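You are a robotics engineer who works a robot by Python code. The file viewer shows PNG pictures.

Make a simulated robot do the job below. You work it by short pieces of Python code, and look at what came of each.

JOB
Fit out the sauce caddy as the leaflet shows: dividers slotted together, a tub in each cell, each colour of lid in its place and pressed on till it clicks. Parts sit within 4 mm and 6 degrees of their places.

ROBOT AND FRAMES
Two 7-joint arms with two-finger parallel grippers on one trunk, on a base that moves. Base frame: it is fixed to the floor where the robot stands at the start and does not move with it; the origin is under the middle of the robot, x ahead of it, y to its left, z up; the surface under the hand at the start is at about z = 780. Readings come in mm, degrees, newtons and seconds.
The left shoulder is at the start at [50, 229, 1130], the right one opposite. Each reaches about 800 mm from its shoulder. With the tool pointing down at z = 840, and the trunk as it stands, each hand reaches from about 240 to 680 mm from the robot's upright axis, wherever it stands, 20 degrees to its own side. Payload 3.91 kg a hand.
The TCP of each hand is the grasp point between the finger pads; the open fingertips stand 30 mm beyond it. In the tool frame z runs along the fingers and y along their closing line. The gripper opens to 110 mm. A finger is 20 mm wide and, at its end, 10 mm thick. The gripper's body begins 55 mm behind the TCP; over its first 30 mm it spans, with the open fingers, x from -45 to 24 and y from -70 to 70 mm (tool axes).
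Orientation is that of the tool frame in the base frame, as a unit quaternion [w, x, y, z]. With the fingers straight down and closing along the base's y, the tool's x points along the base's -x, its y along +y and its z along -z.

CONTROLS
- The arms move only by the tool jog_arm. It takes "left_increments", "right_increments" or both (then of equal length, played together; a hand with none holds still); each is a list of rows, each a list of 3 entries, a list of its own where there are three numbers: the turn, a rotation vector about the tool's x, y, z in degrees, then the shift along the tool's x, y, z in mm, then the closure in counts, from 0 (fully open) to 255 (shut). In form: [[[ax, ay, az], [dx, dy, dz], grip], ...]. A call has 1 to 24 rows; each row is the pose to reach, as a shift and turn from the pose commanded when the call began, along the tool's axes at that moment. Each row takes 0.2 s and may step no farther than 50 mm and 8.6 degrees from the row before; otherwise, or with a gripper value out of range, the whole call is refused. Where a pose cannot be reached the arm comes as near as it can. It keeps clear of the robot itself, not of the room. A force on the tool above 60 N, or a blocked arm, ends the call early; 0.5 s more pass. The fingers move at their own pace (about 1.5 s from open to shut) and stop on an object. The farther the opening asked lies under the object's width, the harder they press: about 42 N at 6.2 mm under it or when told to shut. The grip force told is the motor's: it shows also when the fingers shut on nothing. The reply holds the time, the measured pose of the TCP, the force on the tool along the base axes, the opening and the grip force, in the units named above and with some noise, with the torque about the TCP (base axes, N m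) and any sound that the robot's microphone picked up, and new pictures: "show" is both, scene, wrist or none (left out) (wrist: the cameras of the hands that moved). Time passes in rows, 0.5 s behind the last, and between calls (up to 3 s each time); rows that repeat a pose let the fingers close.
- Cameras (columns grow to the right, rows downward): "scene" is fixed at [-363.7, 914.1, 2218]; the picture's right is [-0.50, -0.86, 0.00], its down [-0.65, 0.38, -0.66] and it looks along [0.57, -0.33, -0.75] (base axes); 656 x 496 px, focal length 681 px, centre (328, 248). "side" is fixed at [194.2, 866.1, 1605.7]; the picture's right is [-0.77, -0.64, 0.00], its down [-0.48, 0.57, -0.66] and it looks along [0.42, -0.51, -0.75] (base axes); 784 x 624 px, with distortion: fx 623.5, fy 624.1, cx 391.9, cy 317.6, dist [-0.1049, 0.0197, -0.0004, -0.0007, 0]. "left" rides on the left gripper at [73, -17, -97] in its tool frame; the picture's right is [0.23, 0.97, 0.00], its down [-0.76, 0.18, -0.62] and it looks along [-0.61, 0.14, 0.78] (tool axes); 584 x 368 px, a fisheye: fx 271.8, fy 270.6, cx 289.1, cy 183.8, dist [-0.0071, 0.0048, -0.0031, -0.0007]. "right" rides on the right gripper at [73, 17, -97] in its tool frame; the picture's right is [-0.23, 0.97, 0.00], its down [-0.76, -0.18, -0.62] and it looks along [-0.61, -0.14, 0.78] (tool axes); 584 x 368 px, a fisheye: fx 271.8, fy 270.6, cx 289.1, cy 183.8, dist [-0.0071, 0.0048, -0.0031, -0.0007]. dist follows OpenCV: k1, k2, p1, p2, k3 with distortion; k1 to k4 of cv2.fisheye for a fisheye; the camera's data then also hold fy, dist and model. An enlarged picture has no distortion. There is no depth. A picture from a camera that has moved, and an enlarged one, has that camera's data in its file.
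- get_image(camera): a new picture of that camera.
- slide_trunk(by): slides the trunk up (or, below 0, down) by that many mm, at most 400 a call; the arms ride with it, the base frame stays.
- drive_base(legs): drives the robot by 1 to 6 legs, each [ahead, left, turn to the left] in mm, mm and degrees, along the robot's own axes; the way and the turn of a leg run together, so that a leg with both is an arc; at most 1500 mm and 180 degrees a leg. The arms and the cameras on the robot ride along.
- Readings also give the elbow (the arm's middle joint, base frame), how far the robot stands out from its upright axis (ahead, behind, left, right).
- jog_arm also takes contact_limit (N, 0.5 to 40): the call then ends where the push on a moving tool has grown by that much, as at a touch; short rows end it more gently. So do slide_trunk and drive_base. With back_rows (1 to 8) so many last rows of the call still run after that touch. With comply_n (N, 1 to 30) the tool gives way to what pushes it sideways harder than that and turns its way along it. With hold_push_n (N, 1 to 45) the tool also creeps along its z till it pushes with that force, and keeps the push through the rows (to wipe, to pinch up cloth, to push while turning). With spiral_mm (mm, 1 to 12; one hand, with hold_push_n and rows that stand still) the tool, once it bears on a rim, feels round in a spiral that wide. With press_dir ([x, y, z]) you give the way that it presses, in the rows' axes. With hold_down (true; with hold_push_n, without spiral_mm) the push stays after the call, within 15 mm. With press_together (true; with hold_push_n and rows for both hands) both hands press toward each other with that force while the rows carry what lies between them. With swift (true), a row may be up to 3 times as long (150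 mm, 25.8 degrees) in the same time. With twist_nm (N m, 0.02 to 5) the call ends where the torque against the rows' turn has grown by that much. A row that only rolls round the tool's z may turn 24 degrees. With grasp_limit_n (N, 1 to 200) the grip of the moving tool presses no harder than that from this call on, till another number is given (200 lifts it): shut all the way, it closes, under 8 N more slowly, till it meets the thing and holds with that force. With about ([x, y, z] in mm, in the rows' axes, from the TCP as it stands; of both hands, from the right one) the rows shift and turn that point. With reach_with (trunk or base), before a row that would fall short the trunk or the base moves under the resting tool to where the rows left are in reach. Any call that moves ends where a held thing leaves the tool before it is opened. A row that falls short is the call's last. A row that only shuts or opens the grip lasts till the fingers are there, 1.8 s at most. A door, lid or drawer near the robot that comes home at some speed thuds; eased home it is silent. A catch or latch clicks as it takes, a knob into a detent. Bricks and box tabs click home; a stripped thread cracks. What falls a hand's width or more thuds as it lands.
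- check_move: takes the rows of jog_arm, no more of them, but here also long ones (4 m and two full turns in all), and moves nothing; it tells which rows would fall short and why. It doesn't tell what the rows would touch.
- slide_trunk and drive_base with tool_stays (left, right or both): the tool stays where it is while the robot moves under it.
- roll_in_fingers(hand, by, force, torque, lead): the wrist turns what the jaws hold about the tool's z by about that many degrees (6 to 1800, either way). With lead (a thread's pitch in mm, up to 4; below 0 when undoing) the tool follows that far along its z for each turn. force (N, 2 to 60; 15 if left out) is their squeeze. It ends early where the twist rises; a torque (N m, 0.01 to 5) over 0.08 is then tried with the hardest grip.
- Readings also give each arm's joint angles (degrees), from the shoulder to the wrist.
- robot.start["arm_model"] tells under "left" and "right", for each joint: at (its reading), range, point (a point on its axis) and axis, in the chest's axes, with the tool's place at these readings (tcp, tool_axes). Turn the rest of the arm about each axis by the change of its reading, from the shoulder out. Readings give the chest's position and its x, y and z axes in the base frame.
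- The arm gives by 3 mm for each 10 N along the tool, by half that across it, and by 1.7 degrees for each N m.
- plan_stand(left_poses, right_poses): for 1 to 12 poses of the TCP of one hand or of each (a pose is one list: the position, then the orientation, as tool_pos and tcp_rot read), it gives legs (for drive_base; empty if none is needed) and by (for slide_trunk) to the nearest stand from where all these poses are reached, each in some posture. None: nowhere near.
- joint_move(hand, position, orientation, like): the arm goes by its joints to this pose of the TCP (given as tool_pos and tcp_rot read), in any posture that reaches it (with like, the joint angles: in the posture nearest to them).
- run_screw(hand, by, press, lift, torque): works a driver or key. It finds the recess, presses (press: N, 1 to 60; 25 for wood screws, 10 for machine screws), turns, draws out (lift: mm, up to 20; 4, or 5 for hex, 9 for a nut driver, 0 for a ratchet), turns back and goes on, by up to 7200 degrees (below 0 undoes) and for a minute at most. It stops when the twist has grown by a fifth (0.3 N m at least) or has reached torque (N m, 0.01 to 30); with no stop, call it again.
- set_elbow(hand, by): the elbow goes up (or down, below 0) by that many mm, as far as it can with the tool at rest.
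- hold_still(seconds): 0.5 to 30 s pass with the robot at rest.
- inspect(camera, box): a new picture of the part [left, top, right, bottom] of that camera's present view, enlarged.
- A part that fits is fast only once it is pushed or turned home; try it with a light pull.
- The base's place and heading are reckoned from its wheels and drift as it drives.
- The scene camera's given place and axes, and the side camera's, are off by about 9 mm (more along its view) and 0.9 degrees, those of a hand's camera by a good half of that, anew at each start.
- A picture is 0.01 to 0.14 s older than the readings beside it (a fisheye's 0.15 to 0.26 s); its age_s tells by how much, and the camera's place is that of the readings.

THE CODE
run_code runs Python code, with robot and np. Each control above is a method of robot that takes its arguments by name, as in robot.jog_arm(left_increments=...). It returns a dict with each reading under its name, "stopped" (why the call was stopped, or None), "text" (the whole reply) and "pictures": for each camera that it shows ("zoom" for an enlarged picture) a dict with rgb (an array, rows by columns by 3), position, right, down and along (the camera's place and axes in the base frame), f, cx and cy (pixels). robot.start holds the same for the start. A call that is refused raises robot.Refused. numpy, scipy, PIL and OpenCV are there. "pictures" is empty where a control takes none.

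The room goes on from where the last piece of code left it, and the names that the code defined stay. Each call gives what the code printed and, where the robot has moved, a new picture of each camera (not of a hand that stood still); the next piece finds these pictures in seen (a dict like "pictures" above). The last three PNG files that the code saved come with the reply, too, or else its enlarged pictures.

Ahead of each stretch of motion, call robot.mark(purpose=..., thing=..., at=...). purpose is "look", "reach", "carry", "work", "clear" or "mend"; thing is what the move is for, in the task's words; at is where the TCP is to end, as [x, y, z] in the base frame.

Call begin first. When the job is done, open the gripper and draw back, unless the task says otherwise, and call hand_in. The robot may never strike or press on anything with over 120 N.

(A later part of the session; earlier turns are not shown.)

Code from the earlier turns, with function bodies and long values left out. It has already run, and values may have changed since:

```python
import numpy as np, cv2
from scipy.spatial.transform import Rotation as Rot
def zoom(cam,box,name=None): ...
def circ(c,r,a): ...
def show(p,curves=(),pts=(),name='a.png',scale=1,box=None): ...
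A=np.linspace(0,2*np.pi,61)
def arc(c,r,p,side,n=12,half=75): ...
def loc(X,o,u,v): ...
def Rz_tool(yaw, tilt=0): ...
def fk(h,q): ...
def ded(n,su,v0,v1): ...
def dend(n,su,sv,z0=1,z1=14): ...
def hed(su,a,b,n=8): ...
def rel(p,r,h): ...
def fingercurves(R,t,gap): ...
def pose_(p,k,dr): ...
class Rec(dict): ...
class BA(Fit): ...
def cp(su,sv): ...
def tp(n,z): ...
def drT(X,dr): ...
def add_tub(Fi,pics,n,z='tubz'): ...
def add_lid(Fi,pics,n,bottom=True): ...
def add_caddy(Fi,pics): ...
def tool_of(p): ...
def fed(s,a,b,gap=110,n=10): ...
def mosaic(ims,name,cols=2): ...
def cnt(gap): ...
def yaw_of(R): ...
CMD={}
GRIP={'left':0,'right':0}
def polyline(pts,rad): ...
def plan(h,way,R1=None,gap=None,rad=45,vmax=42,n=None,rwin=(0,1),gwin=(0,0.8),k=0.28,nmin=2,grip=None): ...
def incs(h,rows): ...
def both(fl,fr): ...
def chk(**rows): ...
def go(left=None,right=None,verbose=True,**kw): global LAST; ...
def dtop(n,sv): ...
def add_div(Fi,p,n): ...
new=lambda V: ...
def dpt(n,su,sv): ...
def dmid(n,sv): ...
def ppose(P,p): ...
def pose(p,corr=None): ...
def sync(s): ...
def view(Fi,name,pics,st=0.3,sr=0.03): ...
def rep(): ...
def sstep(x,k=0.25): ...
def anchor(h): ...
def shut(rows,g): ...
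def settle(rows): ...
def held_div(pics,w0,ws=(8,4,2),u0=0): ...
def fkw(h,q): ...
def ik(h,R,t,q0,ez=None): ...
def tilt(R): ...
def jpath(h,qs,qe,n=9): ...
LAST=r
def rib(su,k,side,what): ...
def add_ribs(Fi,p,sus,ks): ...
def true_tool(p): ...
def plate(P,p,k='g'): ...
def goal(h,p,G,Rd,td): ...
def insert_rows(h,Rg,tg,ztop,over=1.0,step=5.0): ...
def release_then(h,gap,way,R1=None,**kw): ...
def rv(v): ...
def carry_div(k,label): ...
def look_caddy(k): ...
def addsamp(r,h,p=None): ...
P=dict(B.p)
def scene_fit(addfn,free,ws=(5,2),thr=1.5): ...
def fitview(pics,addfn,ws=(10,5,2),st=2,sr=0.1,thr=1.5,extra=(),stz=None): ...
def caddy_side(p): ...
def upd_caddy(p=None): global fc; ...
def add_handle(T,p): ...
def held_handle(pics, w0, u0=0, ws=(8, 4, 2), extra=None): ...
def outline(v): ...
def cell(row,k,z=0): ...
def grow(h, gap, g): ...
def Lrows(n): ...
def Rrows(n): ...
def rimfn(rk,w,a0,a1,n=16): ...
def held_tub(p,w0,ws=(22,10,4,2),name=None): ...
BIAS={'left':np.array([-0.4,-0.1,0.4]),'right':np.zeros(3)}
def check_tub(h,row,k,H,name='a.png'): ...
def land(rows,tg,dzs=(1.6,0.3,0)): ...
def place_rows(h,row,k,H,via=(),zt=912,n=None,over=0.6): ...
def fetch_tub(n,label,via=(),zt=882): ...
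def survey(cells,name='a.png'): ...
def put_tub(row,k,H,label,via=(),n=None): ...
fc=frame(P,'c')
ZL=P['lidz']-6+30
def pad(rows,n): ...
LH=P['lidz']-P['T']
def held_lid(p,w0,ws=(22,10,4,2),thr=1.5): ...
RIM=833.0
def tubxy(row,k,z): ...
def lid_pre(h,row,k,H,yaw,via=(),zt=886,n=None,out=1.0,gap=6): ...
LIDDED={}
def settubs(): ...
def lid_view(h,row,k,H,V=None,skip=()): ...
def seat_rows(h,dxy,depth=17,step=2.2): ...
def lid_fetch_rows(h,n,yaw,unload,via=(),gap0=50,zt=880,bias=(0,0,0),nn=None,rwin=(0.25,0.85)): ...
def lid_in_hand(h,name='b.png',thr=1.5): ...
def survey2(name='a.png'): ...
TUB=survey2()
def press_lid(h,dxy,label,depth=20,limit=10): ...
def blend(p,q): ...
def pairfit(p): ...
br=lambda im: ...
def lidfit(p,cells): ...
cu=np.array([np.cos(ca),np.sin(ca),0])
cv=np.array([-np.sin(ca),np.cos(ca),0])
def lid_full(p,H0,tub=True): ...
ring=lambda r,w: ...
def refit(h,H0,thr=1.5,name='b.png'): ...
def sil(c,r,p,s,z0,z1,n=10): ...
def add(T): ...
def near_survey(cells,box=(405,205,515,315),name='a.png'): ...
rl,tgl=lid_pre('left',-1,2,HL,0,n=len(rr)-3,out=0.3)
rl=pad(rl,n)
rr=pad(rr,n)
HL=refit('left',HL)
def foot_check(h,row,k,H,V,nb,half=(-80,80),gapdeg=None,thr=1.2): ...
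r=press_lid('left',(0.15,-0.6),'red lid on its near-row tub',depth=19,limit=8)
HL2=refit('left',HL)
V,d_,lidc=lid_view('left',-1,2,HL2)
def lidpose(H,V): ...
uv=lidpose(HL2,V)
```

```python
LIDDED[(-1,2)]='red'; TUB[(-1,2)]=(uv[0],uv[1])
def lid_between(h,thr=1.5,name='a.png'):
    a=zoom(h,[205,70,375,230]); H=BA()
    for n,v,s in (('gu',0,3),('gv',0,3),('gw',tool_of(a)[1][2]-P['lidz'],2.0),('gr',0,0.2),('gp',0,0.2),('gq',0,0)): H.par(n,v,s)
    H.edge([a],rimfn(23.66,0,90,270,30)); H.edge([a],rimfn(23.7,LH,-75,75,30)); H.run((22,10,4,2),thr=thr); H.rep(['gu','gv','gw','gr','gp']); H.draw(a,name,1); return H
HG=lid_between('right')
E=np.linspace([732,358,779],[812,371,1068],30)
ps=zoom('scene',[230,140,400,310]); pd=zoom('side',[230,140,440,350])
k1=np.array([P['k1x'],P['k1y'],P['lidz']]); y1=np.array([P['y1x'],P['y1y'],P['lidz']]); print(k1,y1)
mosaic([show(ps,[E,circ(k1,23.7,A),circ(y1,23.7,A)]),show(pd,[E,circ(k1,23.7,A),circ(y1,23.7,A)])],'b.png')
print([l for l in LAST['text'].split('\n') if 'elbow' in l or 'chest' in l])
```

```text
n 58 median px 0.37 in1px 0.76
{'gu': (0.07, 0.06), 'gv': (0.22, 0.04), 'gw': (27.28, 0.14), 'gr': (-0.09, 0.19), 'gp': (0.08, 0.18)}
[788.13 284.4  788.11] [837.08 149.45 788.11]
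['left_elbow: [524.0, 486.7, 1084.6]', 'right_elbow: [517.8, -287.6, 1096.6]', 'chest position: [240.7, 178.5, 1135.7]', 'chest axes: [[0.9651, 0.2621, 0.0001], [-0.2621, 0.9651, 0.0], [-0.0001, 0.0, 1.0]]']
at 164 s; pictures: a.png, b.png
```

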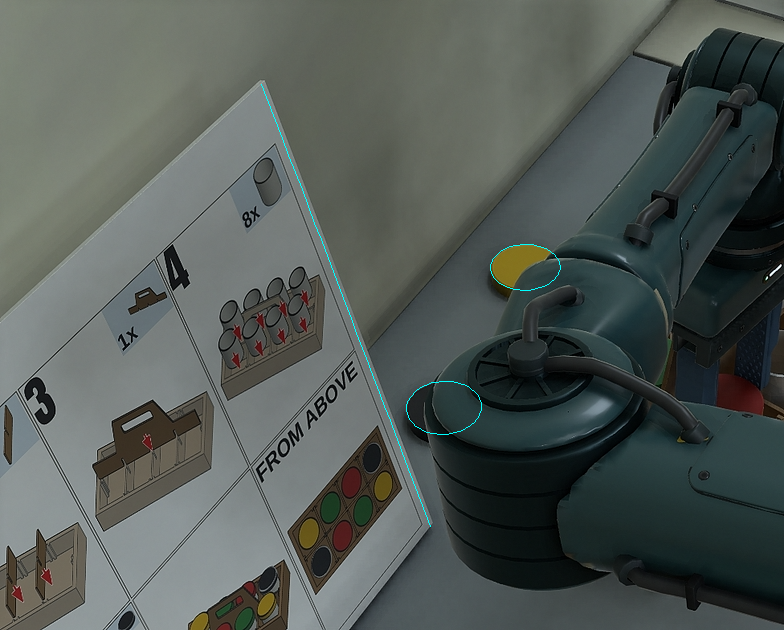

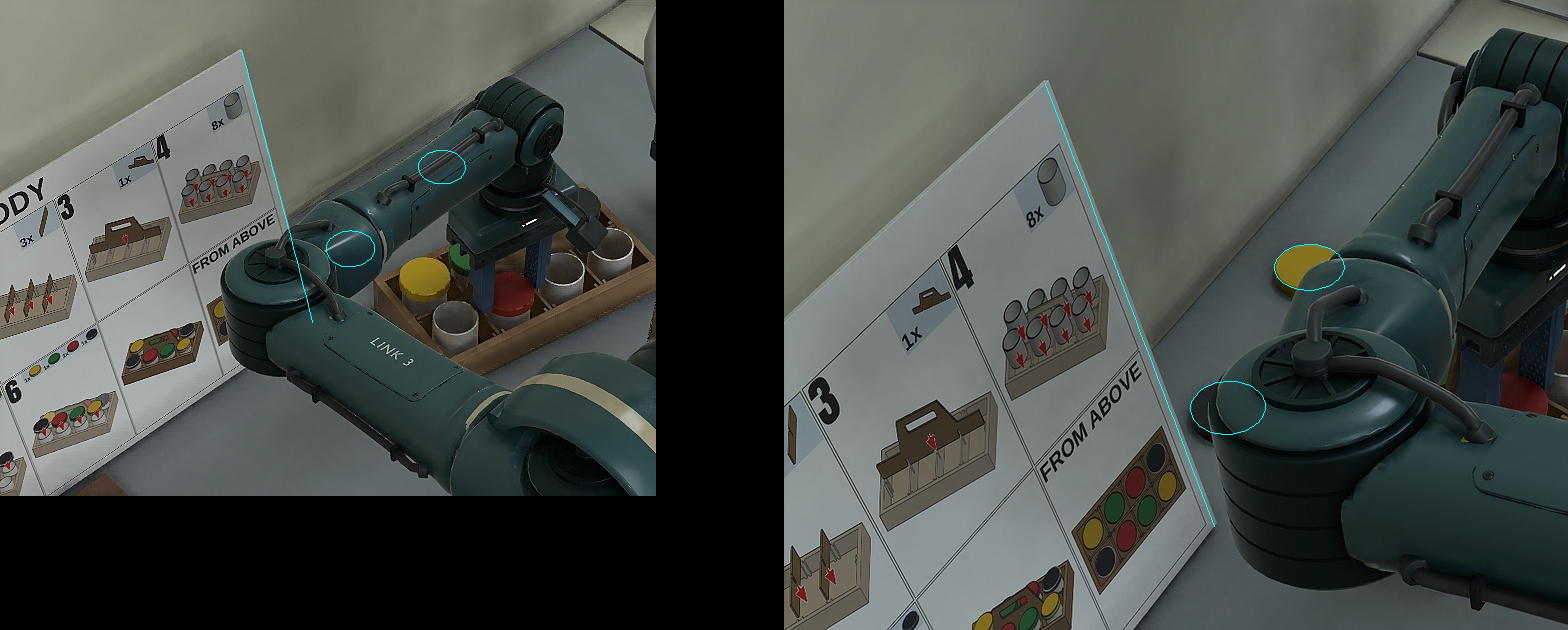

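```python
def hand_pts(h,g,lid=None):
    gap=max(46,110*(1-g/255)); pts=[]
    for s in (1,-1):
        for z,th in ((30,10),(20,13),(0,15),(-10,21),(-30,21),(-55,21)):
            for x in (-10,0,10):
                for y in (gap/2,gap/2+th): pts.append((x,s*y,z))
    for z in (-55,-85,-110):
        for x in np.linspace(-45,24,5):
            for y in np.linspace(-70,70,9): pts.append((x,y,z))
    cy=-17 if h=='left' else 17
    for dx in (-22,22):
        for dy in (-22,22):
            for dz in (-22,22): pts.append((73+dx,cy+dy,-97+dz))
    if lid is not None:
        for a_ in np.linspace(0,2*np.pi,16,endpoint=False): pts.append((23.7*np.cos(a_),23.7*np.sin(a_),lid+LH))
    return np.array(pts,float)
def clear(h,rows,lid=None,skip=None):
    out=[]; prev=(CMD[h][0],CMD[h][1],GRIP[h])
    for i,(R,t,g) in enumerate(rows):
        m=[1e9]*3
        for f in (0.5,1):
            Rm=Rot.from_rotvec(f*Rot.from_matrix(R@prev[0].T).as_rotvec()).as_matrix()@prev[0]; X=hand_pts(h,g,lid)@Rm.T+prev[1]+f*(t-prev[1])+BIAS[h]
            L=loc(X,fc(0,0,0),cu,cv); L[:,2]=X[:,2]
            m[0]=min(m[0],np.linalg.norm(np.maximum(np.c_[abs(L[:,0])-1.7,abs(L[:,1])-62,L[:,2]-883],0),axis=1).min())
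            for c in TUB:
                if c==skip: continue
                r_,zt_=(23.7,837) if c in LIDDED else (21,833)
                m[1]=min(m[1],np.hypot(np.maximum(np.hypot(L[:,0]-TUB[c][0],L[:,1]-TUB[c][1])-r_,0),np.maximum(L[:,2]-zt_,0)).min())
            m[2]=min(m[2],np.linalg.norm(X[:,None]-E[None],axis=2).min())
        prev=(R,t,g); print(i,np.round(t,1),'yaw %.0f'%yaw_of(R),g,'handle %.1f tubs %.1f leaflet %.0f'%tuple(m))
R0,t0=CMD['left']; g=136; tgl=np.array([P['k1x'],P['k1y'],ZL+1.0])-BIAS['left']
pre=[(R0,t0,255),(R0,t0,g),(R0,t0+[0,0,3],g)]
keep=CMD['left'],GRIP['left']; CMD['left']=(R0,t0+[0,0,3]); GRIP['left']=g
rl=pre+plan('left',[[t0[0]-1,t0[1]+1,930],[712,248,928],[tgl[0],tgl[1],885],tgl],Rz_tool(P['ca']-45),gap=60,gwin=(0.35,0.6),rwin=(0.3,0.85),rad=[22,50,35],vmax=40,k=0.3)
CMD['left'],GRIP['left']=keep
clear('left',rl,skip=(-1,2))
Rr,tr=CMD['right']; dr=Rr@np.array([HG.p['gu'],HG.p['gv'],HG.p['gw']-26.8])
class HH: pass
HGp=HH(); HGp.p=dict(gu=0,gv=0,gw=26.8,gr=0,gp=0,gq=0)
keep=CMD['right'],GRIP['right']; CMD['right']=(Rr,tr+dr); GRIP['right']=255
BIAS['right']=np.array([-0.8,0.8,0.1])
r2_,tgr=lid_pre('right',-1,1,HGp,0,n=len(rl)-3,out=0.3,via=[(630,70)])
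CMD['right'],GRIP['right']=keep
rr=[(Rr,tr+dr,GRIP['right']),(Rr,tr+dr,255)]+r2_
print(len(rl),len(rr)); clear('right',rr,lid=26.8,skip=(-1,1))
```

```text
0 [629.8 204.8 861.3] yaw 1 255 handle 16.5 tubs 4.3 leaflet 127
1 [629.8 204.8 861.3] yaw 1 136 handle 16.5 tubs 1.6 leaflet 127
2 [629.8 204.8 864.3] yaw 1 136 handle 16.5 tubs 1.6 leaflet 127
3 [629.8 204.8 866.1] yaw 1 136 handle 16.5 tubs 2.2 leaflet 128
4 [629.6 204.9 877.1] yaw 1 136 handle 16.6 tubs 8.2 leaflet 129
5 [629.3 205.3 901.1] yaw 1 136 handle 17.0 tubs 25.6 leaflet 133
6 [639.9 211.3 928.3] yaw 1 136 handle 11.9 tubs 51.2 leaflet 131
7 [669.9 226.6 929. ] yaw -2 133 handle 15.2 tubs 61.1 leaflet 98
8 [700.  241.7 925.6] yaw -10 127 handle 17.6 tubs 57.9 leaflet 70
9 [729.4 255.8 916.6] yaw -18 121 handle 36.8 tubs 49.1 leaflet 52
10 [757.3 268.8 902.6] yaw -26 116 handle 59.1 tubs 44.8 leaflet 27
11 [780.9 279.6 881.5] yaw -33 116 handle 78.3 tubs 42.1 leaflet 18
12 [788.7 283.2 850.6] yaw -41 116 handle 69.4 tubs 43.0 leaflet 25
13 [788.7 283.2 826.6] yaw -44 116 handle 64.6 tubs 37.5 leaflet 38
14 [788.7 283.2 815.5] yaw -44 116 handle 64.6 tubs 36.5 leaflet 39
15 [788.7 283.2 813.7] yaw -44 116 handle 64.6 tubs 34.9 leaflet 39
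16 16
0 [657.7 -39.  813.9] yaw 1 116 handle 84.2 tubs 48.6 leaflet 333
1 [657.7 -39.  813.9] yaw 1 255 handle 84.2 tubs 48.6 leaflet 333
2 [657.7 -39.  815.1] yaw 1 255 handle 84.2 tubs 49.0 leaflet 333
3 [657.7 -39.  822.4] yaw 1 255 handle 84.2 tubs 52.0 leaflet 334
4 [657.7 -39.  839.4] yaw 1 255 handle 84.3 tubs 61.3 leaflet 335
5 [656.7 -34.9 864.3] yaw 1 255 handle 85.6 tubs 68.0 leaflet 334
6 [651.5 -14.4 883.2] yaw 1 255 handle 81.3 tubs 54.8 leaflet 317
7 [644.3  13.9 886. ] yaw 1 255 handle 58.7 tubs 32.0 leaflet 292
8 [637.5  42.5 886. ] yaw 1 255 handle 33.4 tubs 17.6 leaflet 267
9 [632.4  71.5 886. ] yaw 1 255 handle 17.6 tubs 17.2 leaflet 242
10 [629.7 100.6 886. ] yaw 1 255 handle 8.2 tubs 17.0 leaflet 217
11 [629.3 126.1 885.7] yaw 1 255 handle 4.9 tubs 16.8 leaflet 195
12 [629.  142.4 881.6] yaw 1 255 handle 4.8 tubs 14.8 leaflet 180
13 [629.  146.6 875.9] yaw 1 255 handle 4.8 tubs 9.4 leaflet 176
14 [629.  146.7 874.8] yaw 1 255 handle 4.8 tubs 8.2 leaflet 176
15 [629.  146.7 874.8] yaw 1 255 handle 4.8 tubs 8.2 leaflet 176
at 164 s; pictures: none, as the robot has not moved
```

```python
keep=CMD['left'],GRIP['left']; CMD['left']=(R0,t0+[0,0,3]); GRIP['left']=g
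rl=pre+plan('left',[[t0[0]-1,t0[1]+1,932],[712,232,930],[786,264,878],[tgl[0],tgl[1],836],tgl],Rz_tool(P['ca']-45),gap=60,gwin=(0.35,0.6),rwin=(0.28,0.8),rad=[22,50,35,14],vmax=40,k=0.3)
CMD['left'],GRIP['left']=keep
keep=CMD['right'],GRIP['right']; CMD['right']=(Rr,tr+dr); GRIP['right']=255
r2_,tgr=lid_pre('right',-1,1,HGp,0,n=len(rl)-3,out=0.3,via=[(624,80)])
CMD['right'],GRIP['right']=keep
rr=[(Rr,tr+dr,GRIP['right']),(Rr,tr+dr,255)]+r2_
clear('left',rl,skip=(-1,2)); print(len(rl),len(rr))
c=chk(left=rl,right=rr); assert 'every row' in c['text']
robot.mark(purpose='carry',thing='green lid to its near-row tub (left hand lets go and reaches for the black lid)',at=[float(v) for v in tgr])
r=go(left=rl,right=rr)
HG=refit('right',HGp)
V,d_,lidc=lid_view('right',-1,1,HG)
```

```text
0 [629.8 204.8 861.3] yaw 1 255 handle 16.5 tubs 4.3 leaflet 127
1 [629.8 204.8 861.3] yaw 1 136 handle 16.5 tubs 1.6 leaflet 127
2 [629.8 204.8 864.3] yaw 1 136 handle 16.5 tubs 1.6 leaflet 127
3 [629.8 204.8 865.7] yaw 1 136 handle 16.5 tubs 2.1 leaflet 128
4 [629.7 204.9 874.7] yaw 1 136 handle 16.6 tubs 6.8 leaflet 129
5 [629.4 205.2 894.7] yaw 1 136 handle 16.9 tubs 21.1 leaflet 132
6 [631.7 206.5 922.9] yaw 1 136 handle 15.9 tubs 45.3 leaflet 137
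7 [658.5 215.1 931.3] yaw -2 135 handle 13.5 tubs 60.4 leaflet 115
8 [688.  224.6 929.4] yaw -9 130 handle 16.8 tubs 61.8 leaflet 90
9 [716.3 234.8 921.7] yaw -17 124 handle 26.5 tubs 54.1 leaflet 75
10 [742.4 245.2 908.4] yaw -25 118 handle 46.1 tubs 41.4 leaflet 56
11 [766.3 255.7 891.4] yaw -33 116 handle 65.3 tubs 37.0 leaflet 37
12 [784.2 267.7 869.4] yaw -40 116 handle 73.7 tubs 41.7 leaflet 35
13 [788.2 279.4 843.7] yaw -44 116 handle 65.3 tubs 41.0 leaflet 39
14 [788.7 283.2 824.1] yaw -44 116 handle 64.3 tubs 37.5 leaflet 40
15 [788.7 283.2 815.1] yaw -44 116 handle 64.6 tubs 36.1 leaflet 39
16 [788.7 283.2 813.7] yaw -44 116 handle 64.6 tubs 34.9 leaflet 39
17 17
every row is in reach
left t 167.7 n 17 pos [786.85 287.94 816.68] err [-1.88  4.74  2.97] roterr [-0.01 -0.24  0.42] F [0.2, 0.4, 0.2] M [-0.01, -0.02, -0.02] gap 59.3 0.1 q [76, -8, -92, 40, 81, -79, -10]
right t 167.7 n 17 pos [629.48 147.56 875.29] err [0.5  0.88 0.51] roterr [ 0.09  0.06 -0.05] F [0.4, 0.5, 0.0] M [-0.02, -0.03, 0.0] gap 46.2 42.0 q [73, 42, -86, 120, -104, 90, -88]
STOP: None | ["left joints allow a turn about the tool's z of: [160.0, -180.0]", "right joints allow a turn about the tool's z of: [270.0, -80.0]"]
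n 38 median px 0.15 in1px 1.00
{'gu': (0.31, 0.08), 'gv': (-0.08, 0.06), 'gw': (27.01, 0.25), 'gr': (0.01, 0.25), 'gp': (0.57, 0.46)}
n 132 median px 0.33 in1px 0.77
view [-0.91 -0.17  0.18  0.07 -0.04 -0.09] sd [0.18 0.23 0.13]
lid bottom - rim [-0.12  0.03  6.41] | true-cmd [-0.37  0.72  0.72] | read-cmd [0.5  0.88 0.51] tilt [ 0.31 -0.23  0.  ]
at 168 s; pictures: scene, right, left, side, b.png, a.png
```

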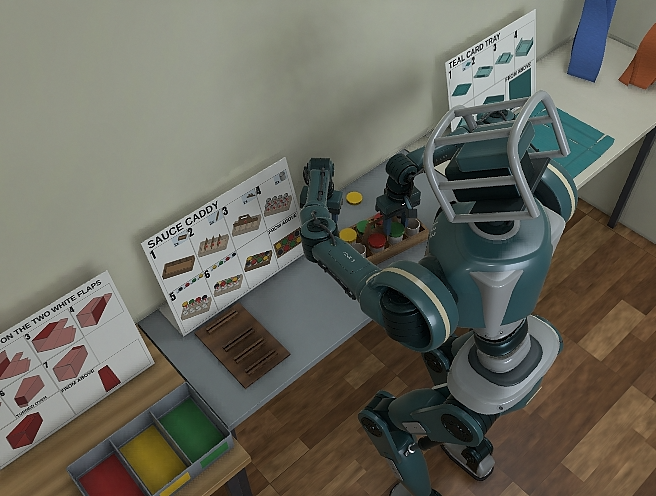

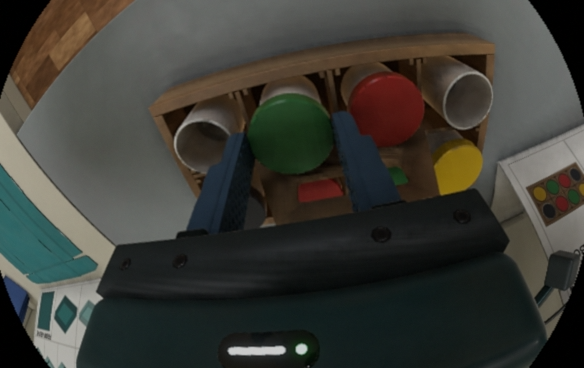

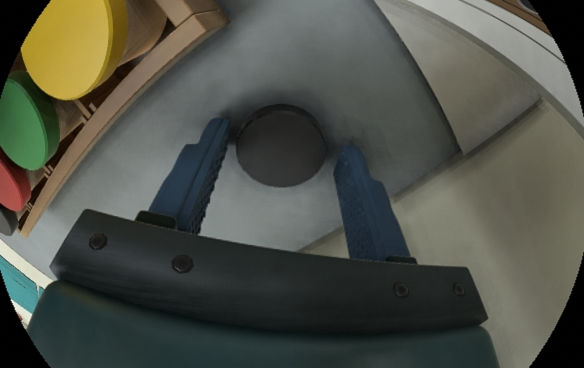

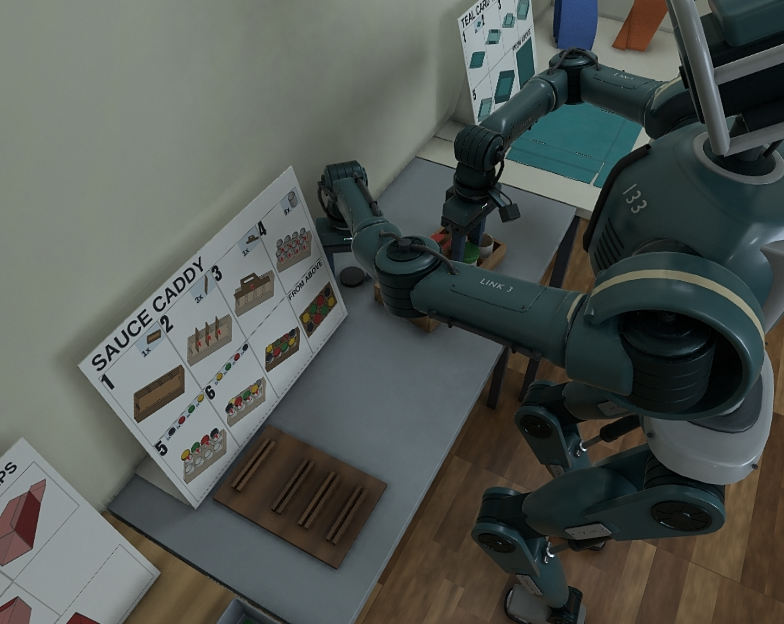

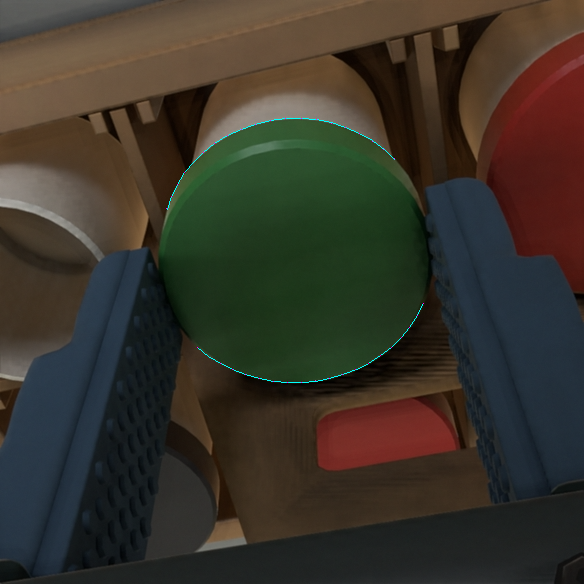

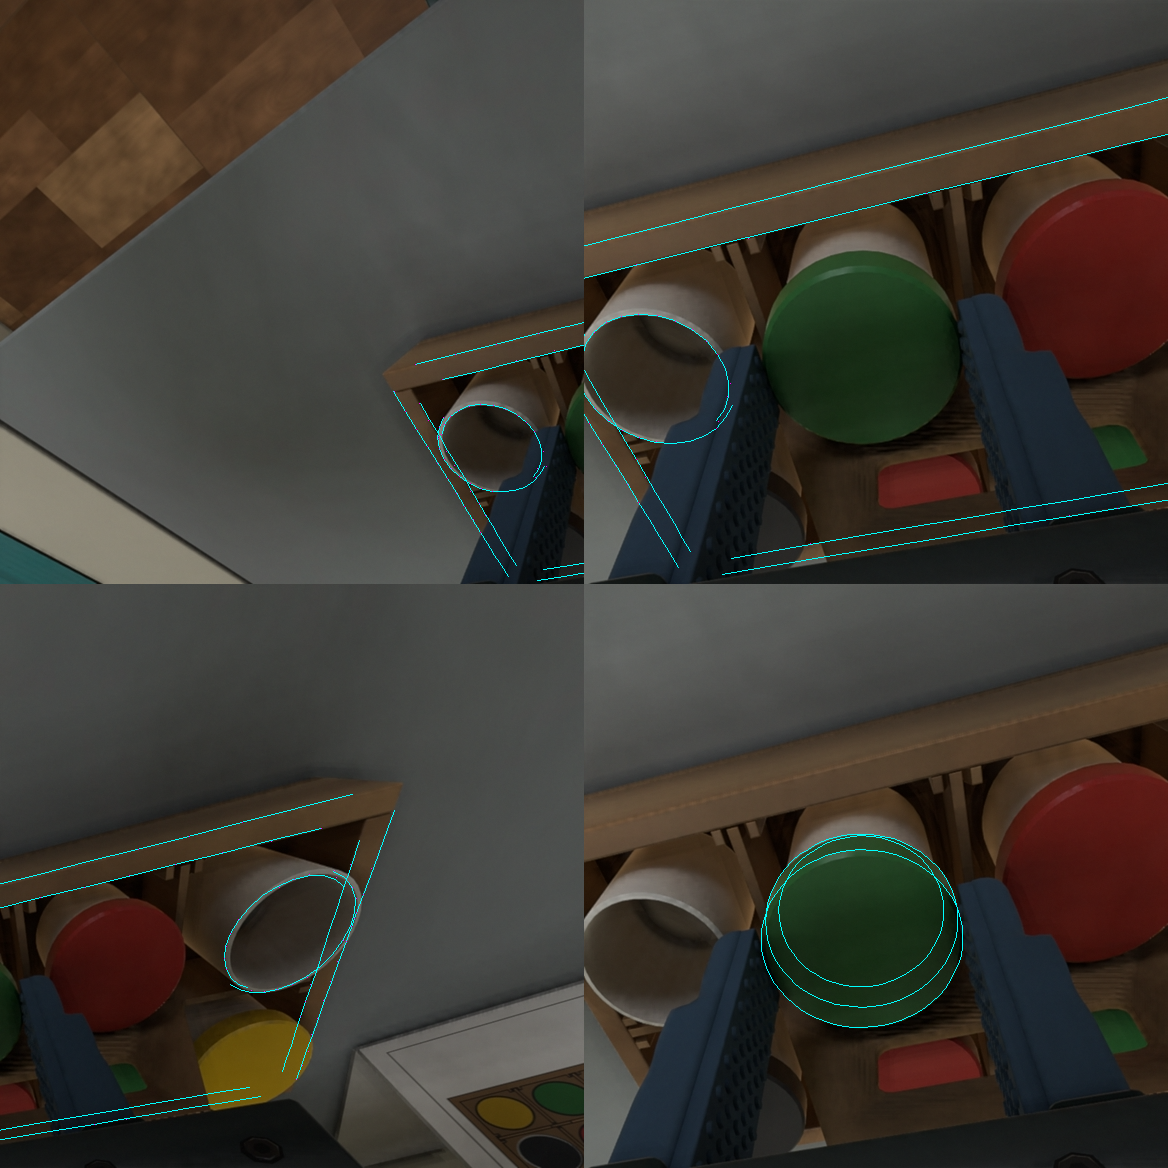

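```python
e=foot_check('right',-1,1,HG,V,[],gapdeg=22)
settubs()
def add(T):
    pics=[V[q] for q in 'abc']; add_caddy(T,pics)
    for c in [(-1,0),(-1,3)]: add_tub(T,pics,f'q{c[0]}{c[1]}','rim')
    n='q-12'
    T.edge([V['a'],V['c']],lambda P,p,n=n:arc([P[n+'x'],P[n+'y'],P['lz']+0.9],23.5,p,'far',22,95))
    T.edge([V['a'],V['c']],lambda P,p,n=n:arc([P[n+'x'],P[n+'y'],P['lz']+0.6-LH],23.7,p,'near',16,75))
T=fitview([V[q] for q in 'abc'],add,ws=(8,4,2),thr=2,extra=[(f'q-1{k}{c}',P[f'q-1{k}{c}'],1.0) for k in (0,2,3) for c in 'xy'])
for k in (0,2,3): print(k,T.p[f'q-1{k}x']-P[f'q-1{k}x'],T.p[f'q-1{k}y']-P[f'q-1{k}y'],T.sd[f'q-1{k}y'])
print(plate(HG.p,V['a'])(0,0,LH)-tubxy(-1,1,RIM))
T.draw(V['c'],'b.png',1.5)
```

```text
n 164 median px 0.40 in1px 0.77
view [-0.91 -0.12  0.3   0.07 -0.02 -0.09] sd [0.17 0.23 0.13]
foot - surveyed [ 0.76 -0.23] sd 0.1080856706665596 0.08013808193586722
lid - foot [-0.91  0.31]
n 201 median px 0.22 in1px 0.90
view [-0.81  0.26  0.56  0.01  0.01 -0.03] sd [0.18 0.3  0.14]
0 0.27636941059665787 0.21211371794278477 0.10990933844276246
2 0.08887419893585502 0.419205877622602 0.13262606859466944
3 -0.1057461598155669 2.1770121673667973 0.11304475554429465
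[-0.12  0.37  6.75]
at 168 s; pictures: a.png, b.png
```

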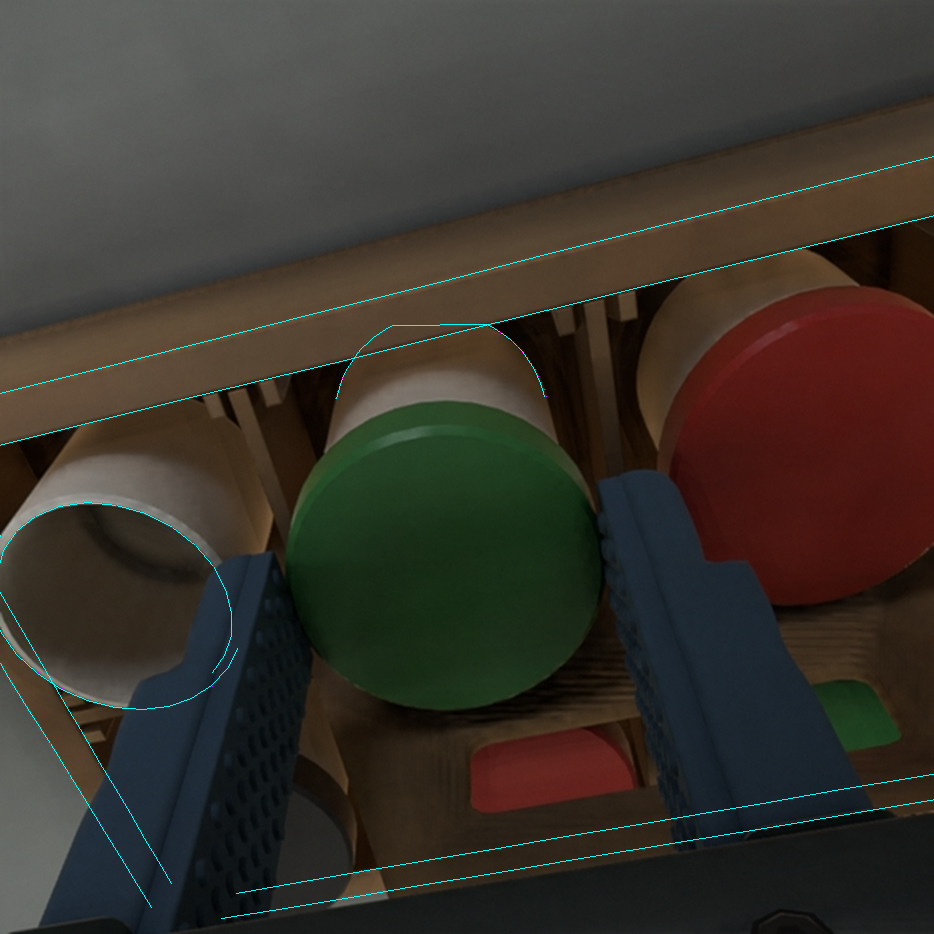

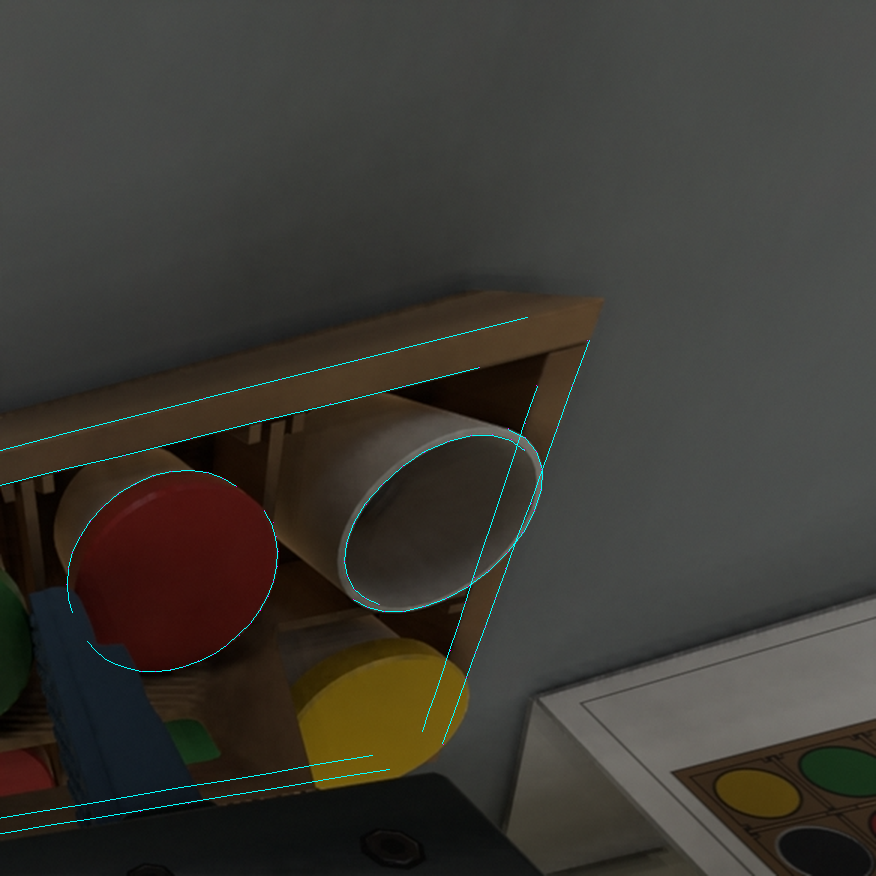

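```python
TUB[(-1,3)]=tuple(np.array(TUB[(-1,3)])+[-0.2,1.9])
r=press_lid('right',(0.15,-0.35),'green lid on its near-row tub',depth=20,limit=8)
print([l for l in r['text'].split('\n') if 'heard' in l])
HG2=refit('right',HG)
V,d_,lidc=lid_view('right',-1,1,HG2)
uv=lidpose(HG2,V)
```

```text
right t 170.2 n 10 pos [631.03 146.47 862.98] err [1.89 0.15 8.2 ] roterr [ 0.15 -0.03 -0.04] F [0.3, -0.8, 0.3] M [0.0, 0.02, -0.01] gap 46.2 42.3 q [72, 42, -86, 120, -106, 89, -88]
STOP: stopped in row 10 (right hand): the force on the tool changed by as much as was asked; the commanded pose now lies on the row's line, as far along as the tool got | ["right joints allow a turn about the tool's z of: [270.0, -80.0]", 'heard: snap', "stopped in row 10 (right hand): the force on the tool changed by as much as was asked; the commanded pose now lies on the row's line, as far along as the tool got"]
['heard: snap']
n 39 median px 0.12 in1px 0.97
{'gu': (0.28, 0.08), 'gv': (-0.1, 0.06), 'gw': (27.08, 0.26), 'gr': (0.05, 0.25), 'gp': (0.62, 0.48)}
n 134 median px 0.36 in1px 0.84
view [-1.89  0.58 -0.19  0.03 -0.1  -0.02] sd [0.16 0.21 0.12]
lid bottom - rim [ 0.7  -0.31 -6.25] | true-cmd [ 0.18  0.75 -0.37] | read-cmd [ 1.89  0.15 -0.3 ] tilt [ 0.33 -0.38  0.  ]
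lid uvz [-29.36 -30.15 835.83] axis [-0.004, 0.005, -1.0] tilt 0.4
at 170 s; pictures: scene, right, side, b.png, a.png
```

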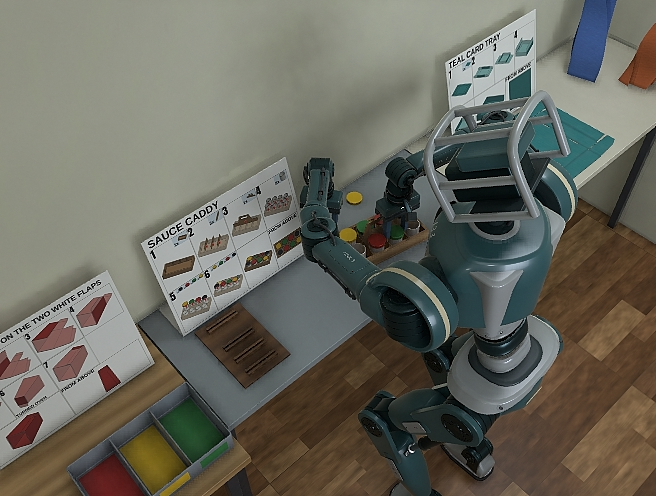

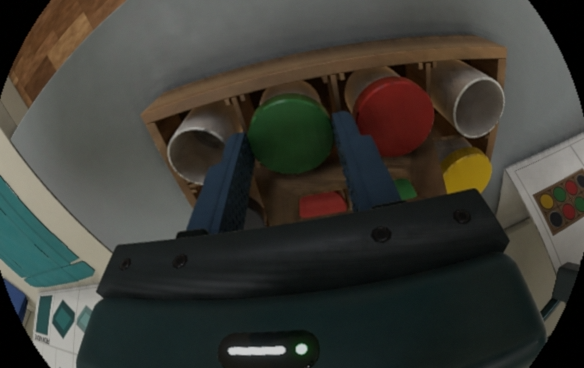

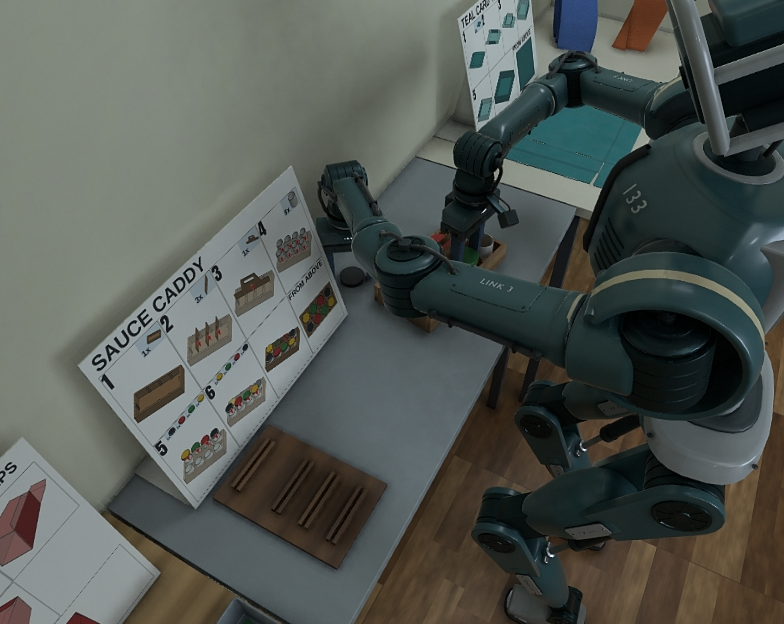

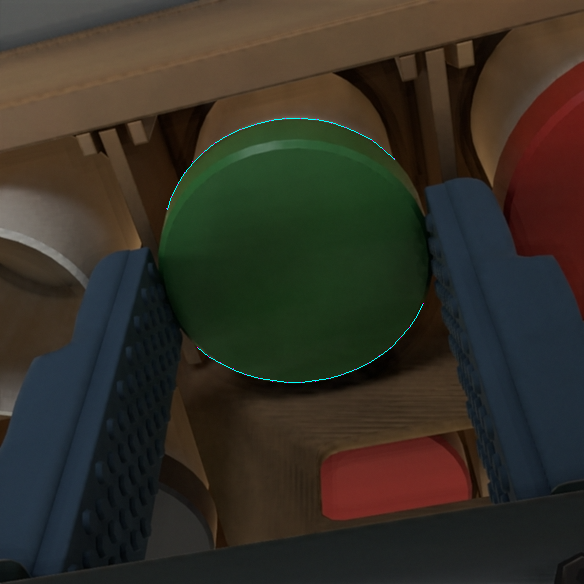

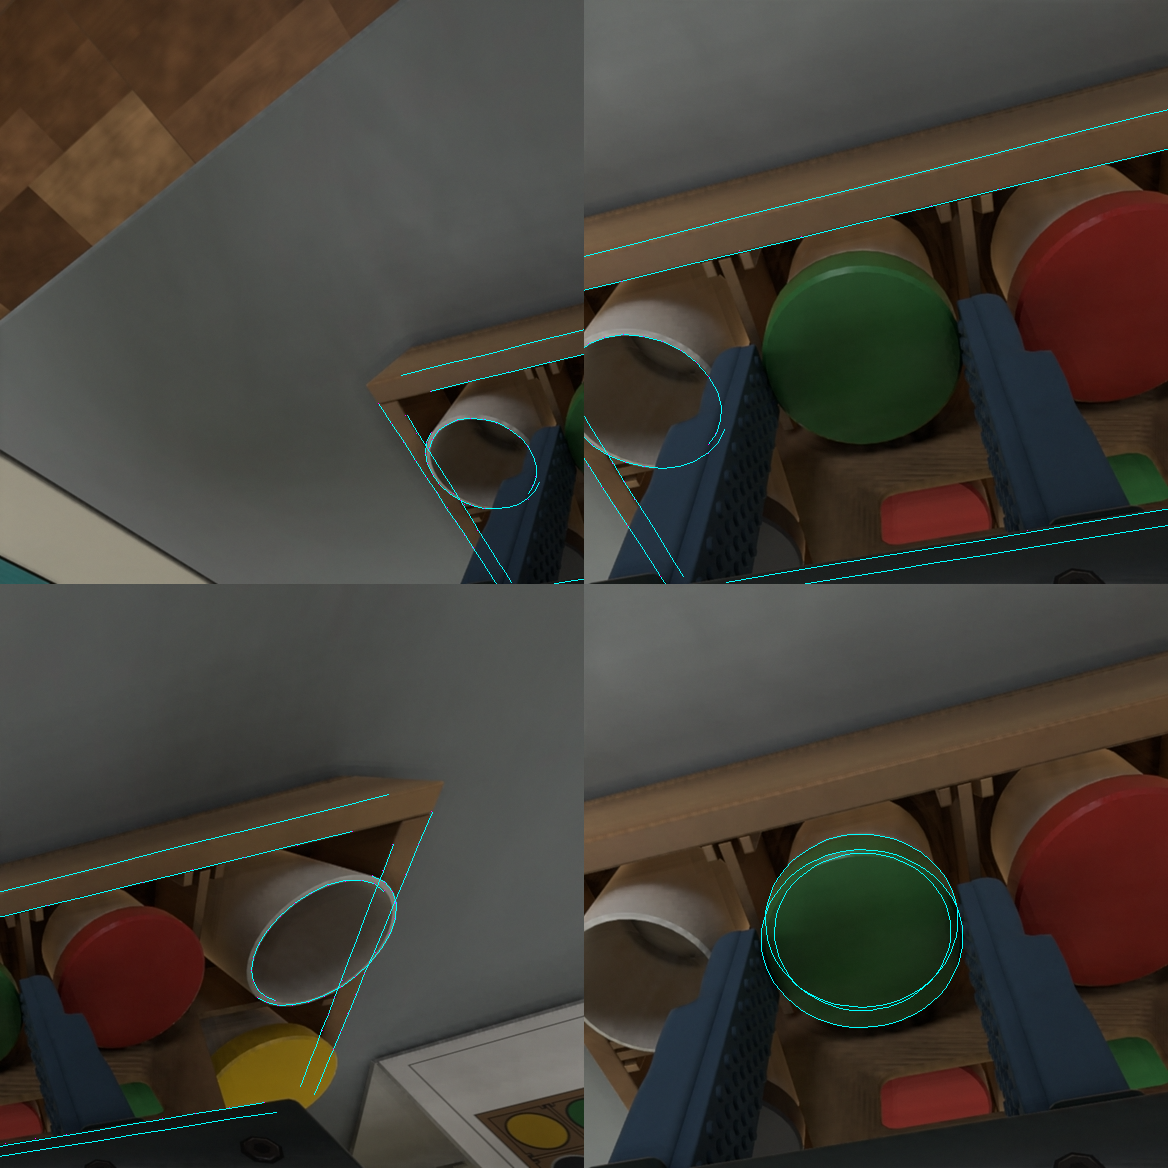

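```python
LIDDED[(-1,1)]='green'; TUB[(-1,1)]=(uv[0],uv[1])
HK=lid_between('left',thr=1.0,name='c.png')
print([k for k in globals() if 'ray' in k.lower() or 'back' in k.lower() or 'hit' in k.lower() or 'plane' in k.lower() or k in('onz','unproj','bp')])
pw=zoom('scene',[300,120,450,240]); pw2=zoom('side',[310,110,470,260])
n_=np.array([np.cos(np.radians(11.8)),np.sin(np.radians(11.8)),0]); t_=np.array([-n_[1],n_[0],0])
y0=np.array([P['y1x'],P['y1y'],779.])
L=lambda d:np.array([y0+d*n_+s*t_ for s in np.linspace(-220,200,20)])
mosaic([show(pw,[L(57),L(77)]),show(pw2,[L(57),L(77)])],'b.png')
pl_=zoom('left',[280,100,560,280]); show(pl_,[L(57),L(77)],name='a.png',scale=1.5)
```

```text
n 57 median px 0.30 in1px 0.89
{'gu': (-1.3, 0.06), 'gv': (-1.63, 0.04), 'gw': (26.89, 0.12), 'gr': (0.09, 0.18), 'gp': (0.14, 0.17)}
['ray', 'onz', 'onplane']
at 170 s; pictures: c.png, b.png, a.png
```

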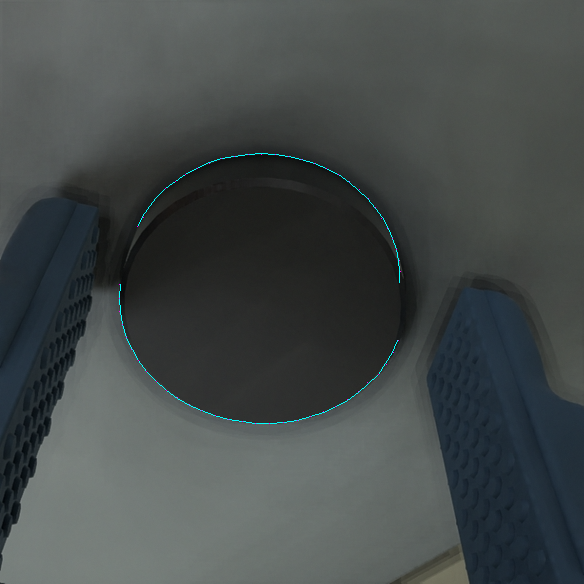

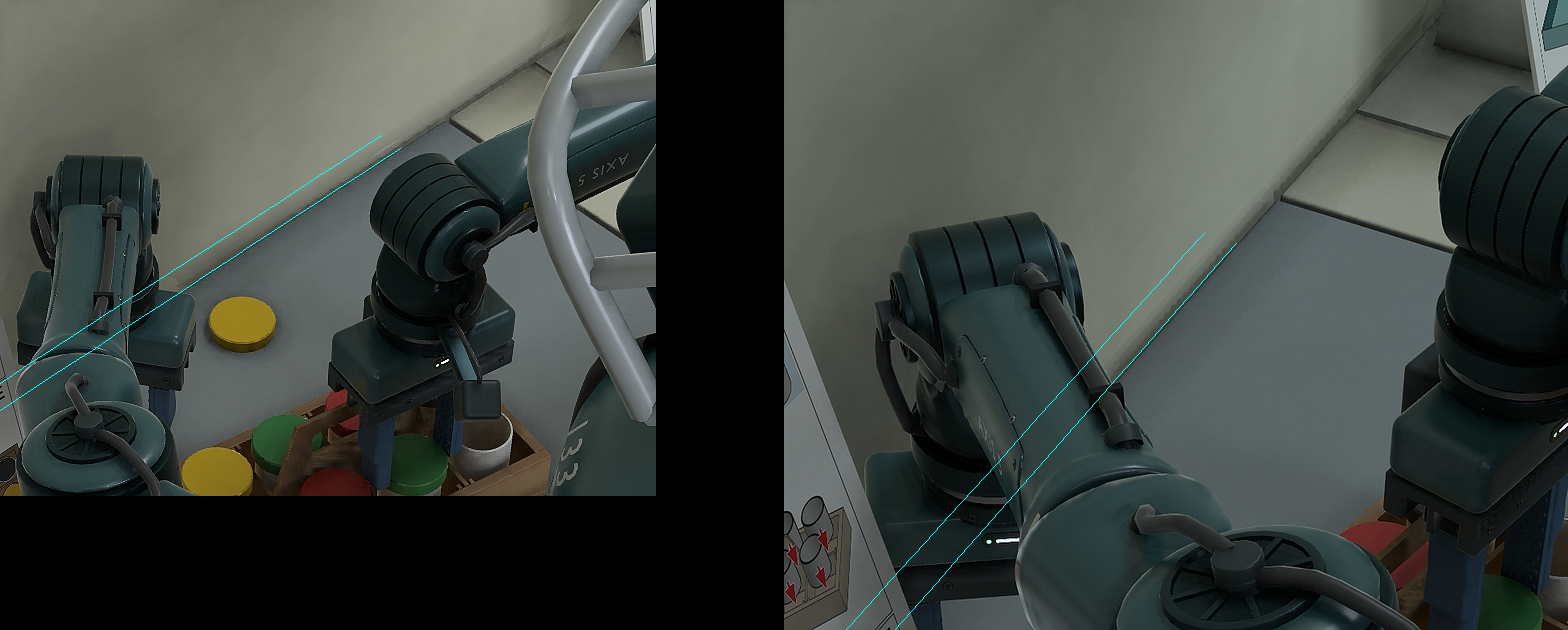

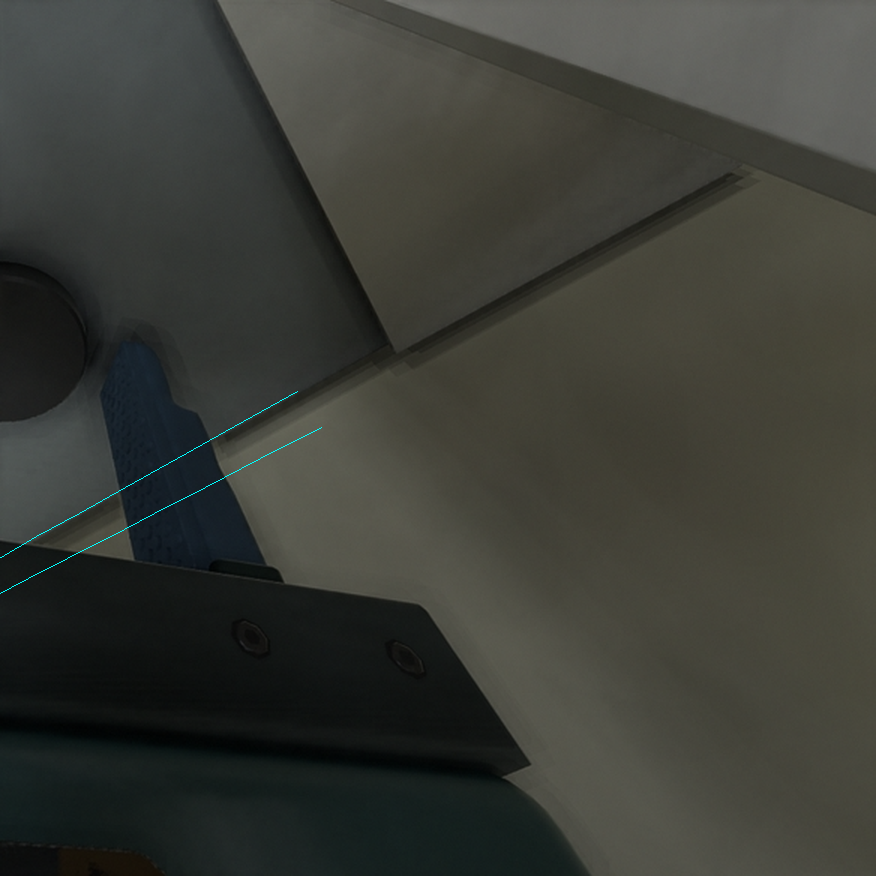

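```python
print([l for l in LAST['text'].split('\n') if 'wrist_force' in l])
BIAS['left']=np.array([-0.5,2.2,0.8]); BIAS['right']=np.array([-0.3,0.6,-0.2])
# right: release and go to the yellow lid
R0,t0=CMD['right']; g=136; Ry1=Rz_tool(11.8,-4); tgr=y1-Ry1@np.array([0,0,25.6])-BIAS['right']
s1=t0-0.5*cv; s2=t0-1.1*cv; s3=t0-1.3*cv+[0,0,3]
pre=[(R0,s1,255),(R0,s2,g),(R0,s2,g),(R0,s3,g)]
keep=CMD['right'],GRIP['right']; CMD['right']=(R0,s3); GRIP['right']=g
rr=pre+plan('right',[[s3[0],s3[1],890],[632,112,930],[700,88,930],[790,100,900],[tgr[0]-8,tgr[1]-4,850],tgr],Ry1,gap=60,gwin=(0.35,0.6),rwin=(0.3,0.7),rad=[12,25,45,45,25],vmax=41,k=0.28)
CMD['right'],GRIP['right']=keep
Rl,tl=CMD['left']; dl=Rl@np.array([HK.p['gu'],HK.p['gv'],HK.p['gw']-25.3]); gl=GRIP['left']
HKp=HH(); HKp.p=dict(gu=0,gv=0,gw=25.3,gr=0,gp=0,gq=0)
def lid_pre2(h,row,k,H,yaw,way,n=None,out=0.3,gap=6,rad=45,zt=886,rwin=(0.2,0.85)):
    G=H.p; R=Rz_tool(P['ca']+yaw)@rv([0,G['gp'],0]).T
    tg=tubxy(row,k,RIM+gap+LH)+row*out*cu-R@np.array([G['gu'],G['gv'],G['gw']])-BIAS[h]
    return settle(plan(h,list(way)+[[tg[0],tg[1],zt],tg],R,rad=(list(rad) if hasattr(rad,'__len__') else [rad]*len(way))+[30],n=n,vmax=40,k=0.35,rwin=rwin)),tg
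keep=CMD['left'],GRIP['left']; CMD['left']=(Rl,tl+dl); GRIP['left']=255
l2,tgl=lid_pre2('left',-1,3,HKp,-45,[[tl[0]-22,tl[1]-4,888],[690,282,888]],n=len(rr)-4)
CMD['left'],GRIP['left']=keep
rl=[(Rl,tl+0.6*dl,gl),(Rl,tl+dl,gl),(Rl,tl+dl,255)]+l2
print(len(rl),len(rr)); clear('right',rr,skip=(-1,1)); clear('left',rl,lid=25.3,skip=(-1,3))
from scipy.spatial.distance import cdist
def mutual(rl,rr):
    print('mutual',[int(cdist(hand_pts('left',a[2])@a[0].T+a[1],hand_pts('right',b[2])@b[0].T+b[1]).min()) for a,b in zip(rl,rr)])
mutual(rl,rr)
for h,rw in (('left',rl),('right',rr)): print(h,'wall n-dist',[int(((hand_pts(h,x[2])@x[0].T+x[1]-y0)@n_).max()) for x in rw])
c=chk(left=rl,right=rr)
```

```text
['left_wrist_force: [0.3, -0.1, 1.1]', 'right_wrist_force: [0.3, -0.8, 0.3]']
16 16
0 [629.1 145.8 863.3] yaw 1 255 handle 17.9 tubs 1.9 leaflet 174
1 [629.2 145.2 863.3] yaw 1 136 handle 17.9 tubs 0.0 leaflet 174
2 [629.2 145.2 863.3] yaw 1 136 handle 17.9 tubs 0.0 leaflet 174
3 [629.2 145.  866.3] yaw 1 136 handle 17.9 tubs 1.2 leaflet 175
4 [629.2 145.  869. ] yaw 1 136 handle 17.9 tubs 1.4 leaflet 175
5 [629.2 144.2 885.6] yaw 1 136 handle 17.8 tubs 10.3 leaflet 177
6 [630.9 126.2 912.8] yaw 1 136 handle 16.5 tubs 34.0 leaflet 189
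7 [654.5 104.1 930. ] yaw 1 136 handle 9.6 tubs 55.4 leaflet 204
8 [692.5  93.5 928. ] yaw 4 131 handle 15.9 tubs 60.6 leaflet 207
9 [731.   92.4 919.4] yaw 6 124 handle 39.8 tubs 53.4 leaflet 200
10 [767.8  98.4 906.2] yaw 9 117 handle 74.4 tubs 52.5 leaflet 192
11 [798.6 112.7 886.2] yaw 12 116 handle 78.1 tubs 63.6 leaflet 181
12 [819.2 134.4 860.7] yaw 12 116 handle 69.9 tubs 82.7 leaflet 164
13 [831.3 146.1 832.6] yaw 12 116 handle 67.0 tubs 65.8 leaflet 155
14 [835.  148.2 816.5] yaw 12 116 handle 67.7 tubs 52.1 leaflet 154
15 [835.6 148.5 813.8] yaw 12 116 handle 69.2 tubs 49.9 leaflet 154
0 [788.6 282.  812.8] yaw -44 116 handle 64.5 tubs 35.3 leaflet 39
1 [788.5 281.1 812.1] yaw -44 116 handle 64.3 tubs 34.8 leaflet 39
2 [788.5 281.1 812.1] yaw -44 255 handle 64.3 tubs 34.8 leaflet 39
3 [788.2 281.1 813.3] yaw -44 255 handle 64.0 tubs 35.3 leaflet 39
4 [786.  280.9 820.9] yaw -44 255 handle 61.8 tubs 38.8 leaflet 40
5 [781.1 280.5 837.9] yaw -44 255 handle 57.9 tubs 36.4 leaflet 35
6 [772.4 279.9 861.7] yaw -44 255 handle 57.2 tubs 31.5 leaflet 25
7 [754.  279.9 881.6] yaw -44 255 handle 59.2 tubs 21.3 leaflet 17
8 [727.6 280.6 888. ] yaw -44 255 handle 39.1 tubs 17.4 leaflet 16
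9 [700.1 280.1 887.9] yaw -44 255 handle 21.7 tubs 17.3 leaflet 34
10 [672.9 276.3 887.4] yaw -44 255 handle 5.9 tubs 16.8 leaflet 54
11 [648.5 269.7 886.2] yaw -44 255 handle 10.4 tubs 15.6 leaflet 75
12 [632.6 265.  880.6] yaw -44 255 handle 9.9 tubs 11.5 leaflet 91
13 [629.  263.9 873.8] yaw -44 255 handle 13.1 tubs 9.8 leaflet 99
14 [628.9 263.9 872.6] yaw -44 255 handle 13.8 tubs 9.5 leaflet 99
15 [628.9 263.9 872.6] yaw -44 255 handle 13.9 tubs 9.5 leaflet 99
mutual [59, 59, 59, 58, 57, 53, 58, 45, 35, 41, 74, 81, 90, 93, 93, 93]
left wall n-dist [62, 62, 62, 62, 60, 55, 46, 28, 2, -24, -51, -76, -93, -97, -97, -97]
right wall n-dist [-147, -147, -147, -147, -147, -147, -149, -131, -99, -66, -33, -3, 20, 34, 38, 39]
every row is in reach
at 170 s; pictures: scene, side
```

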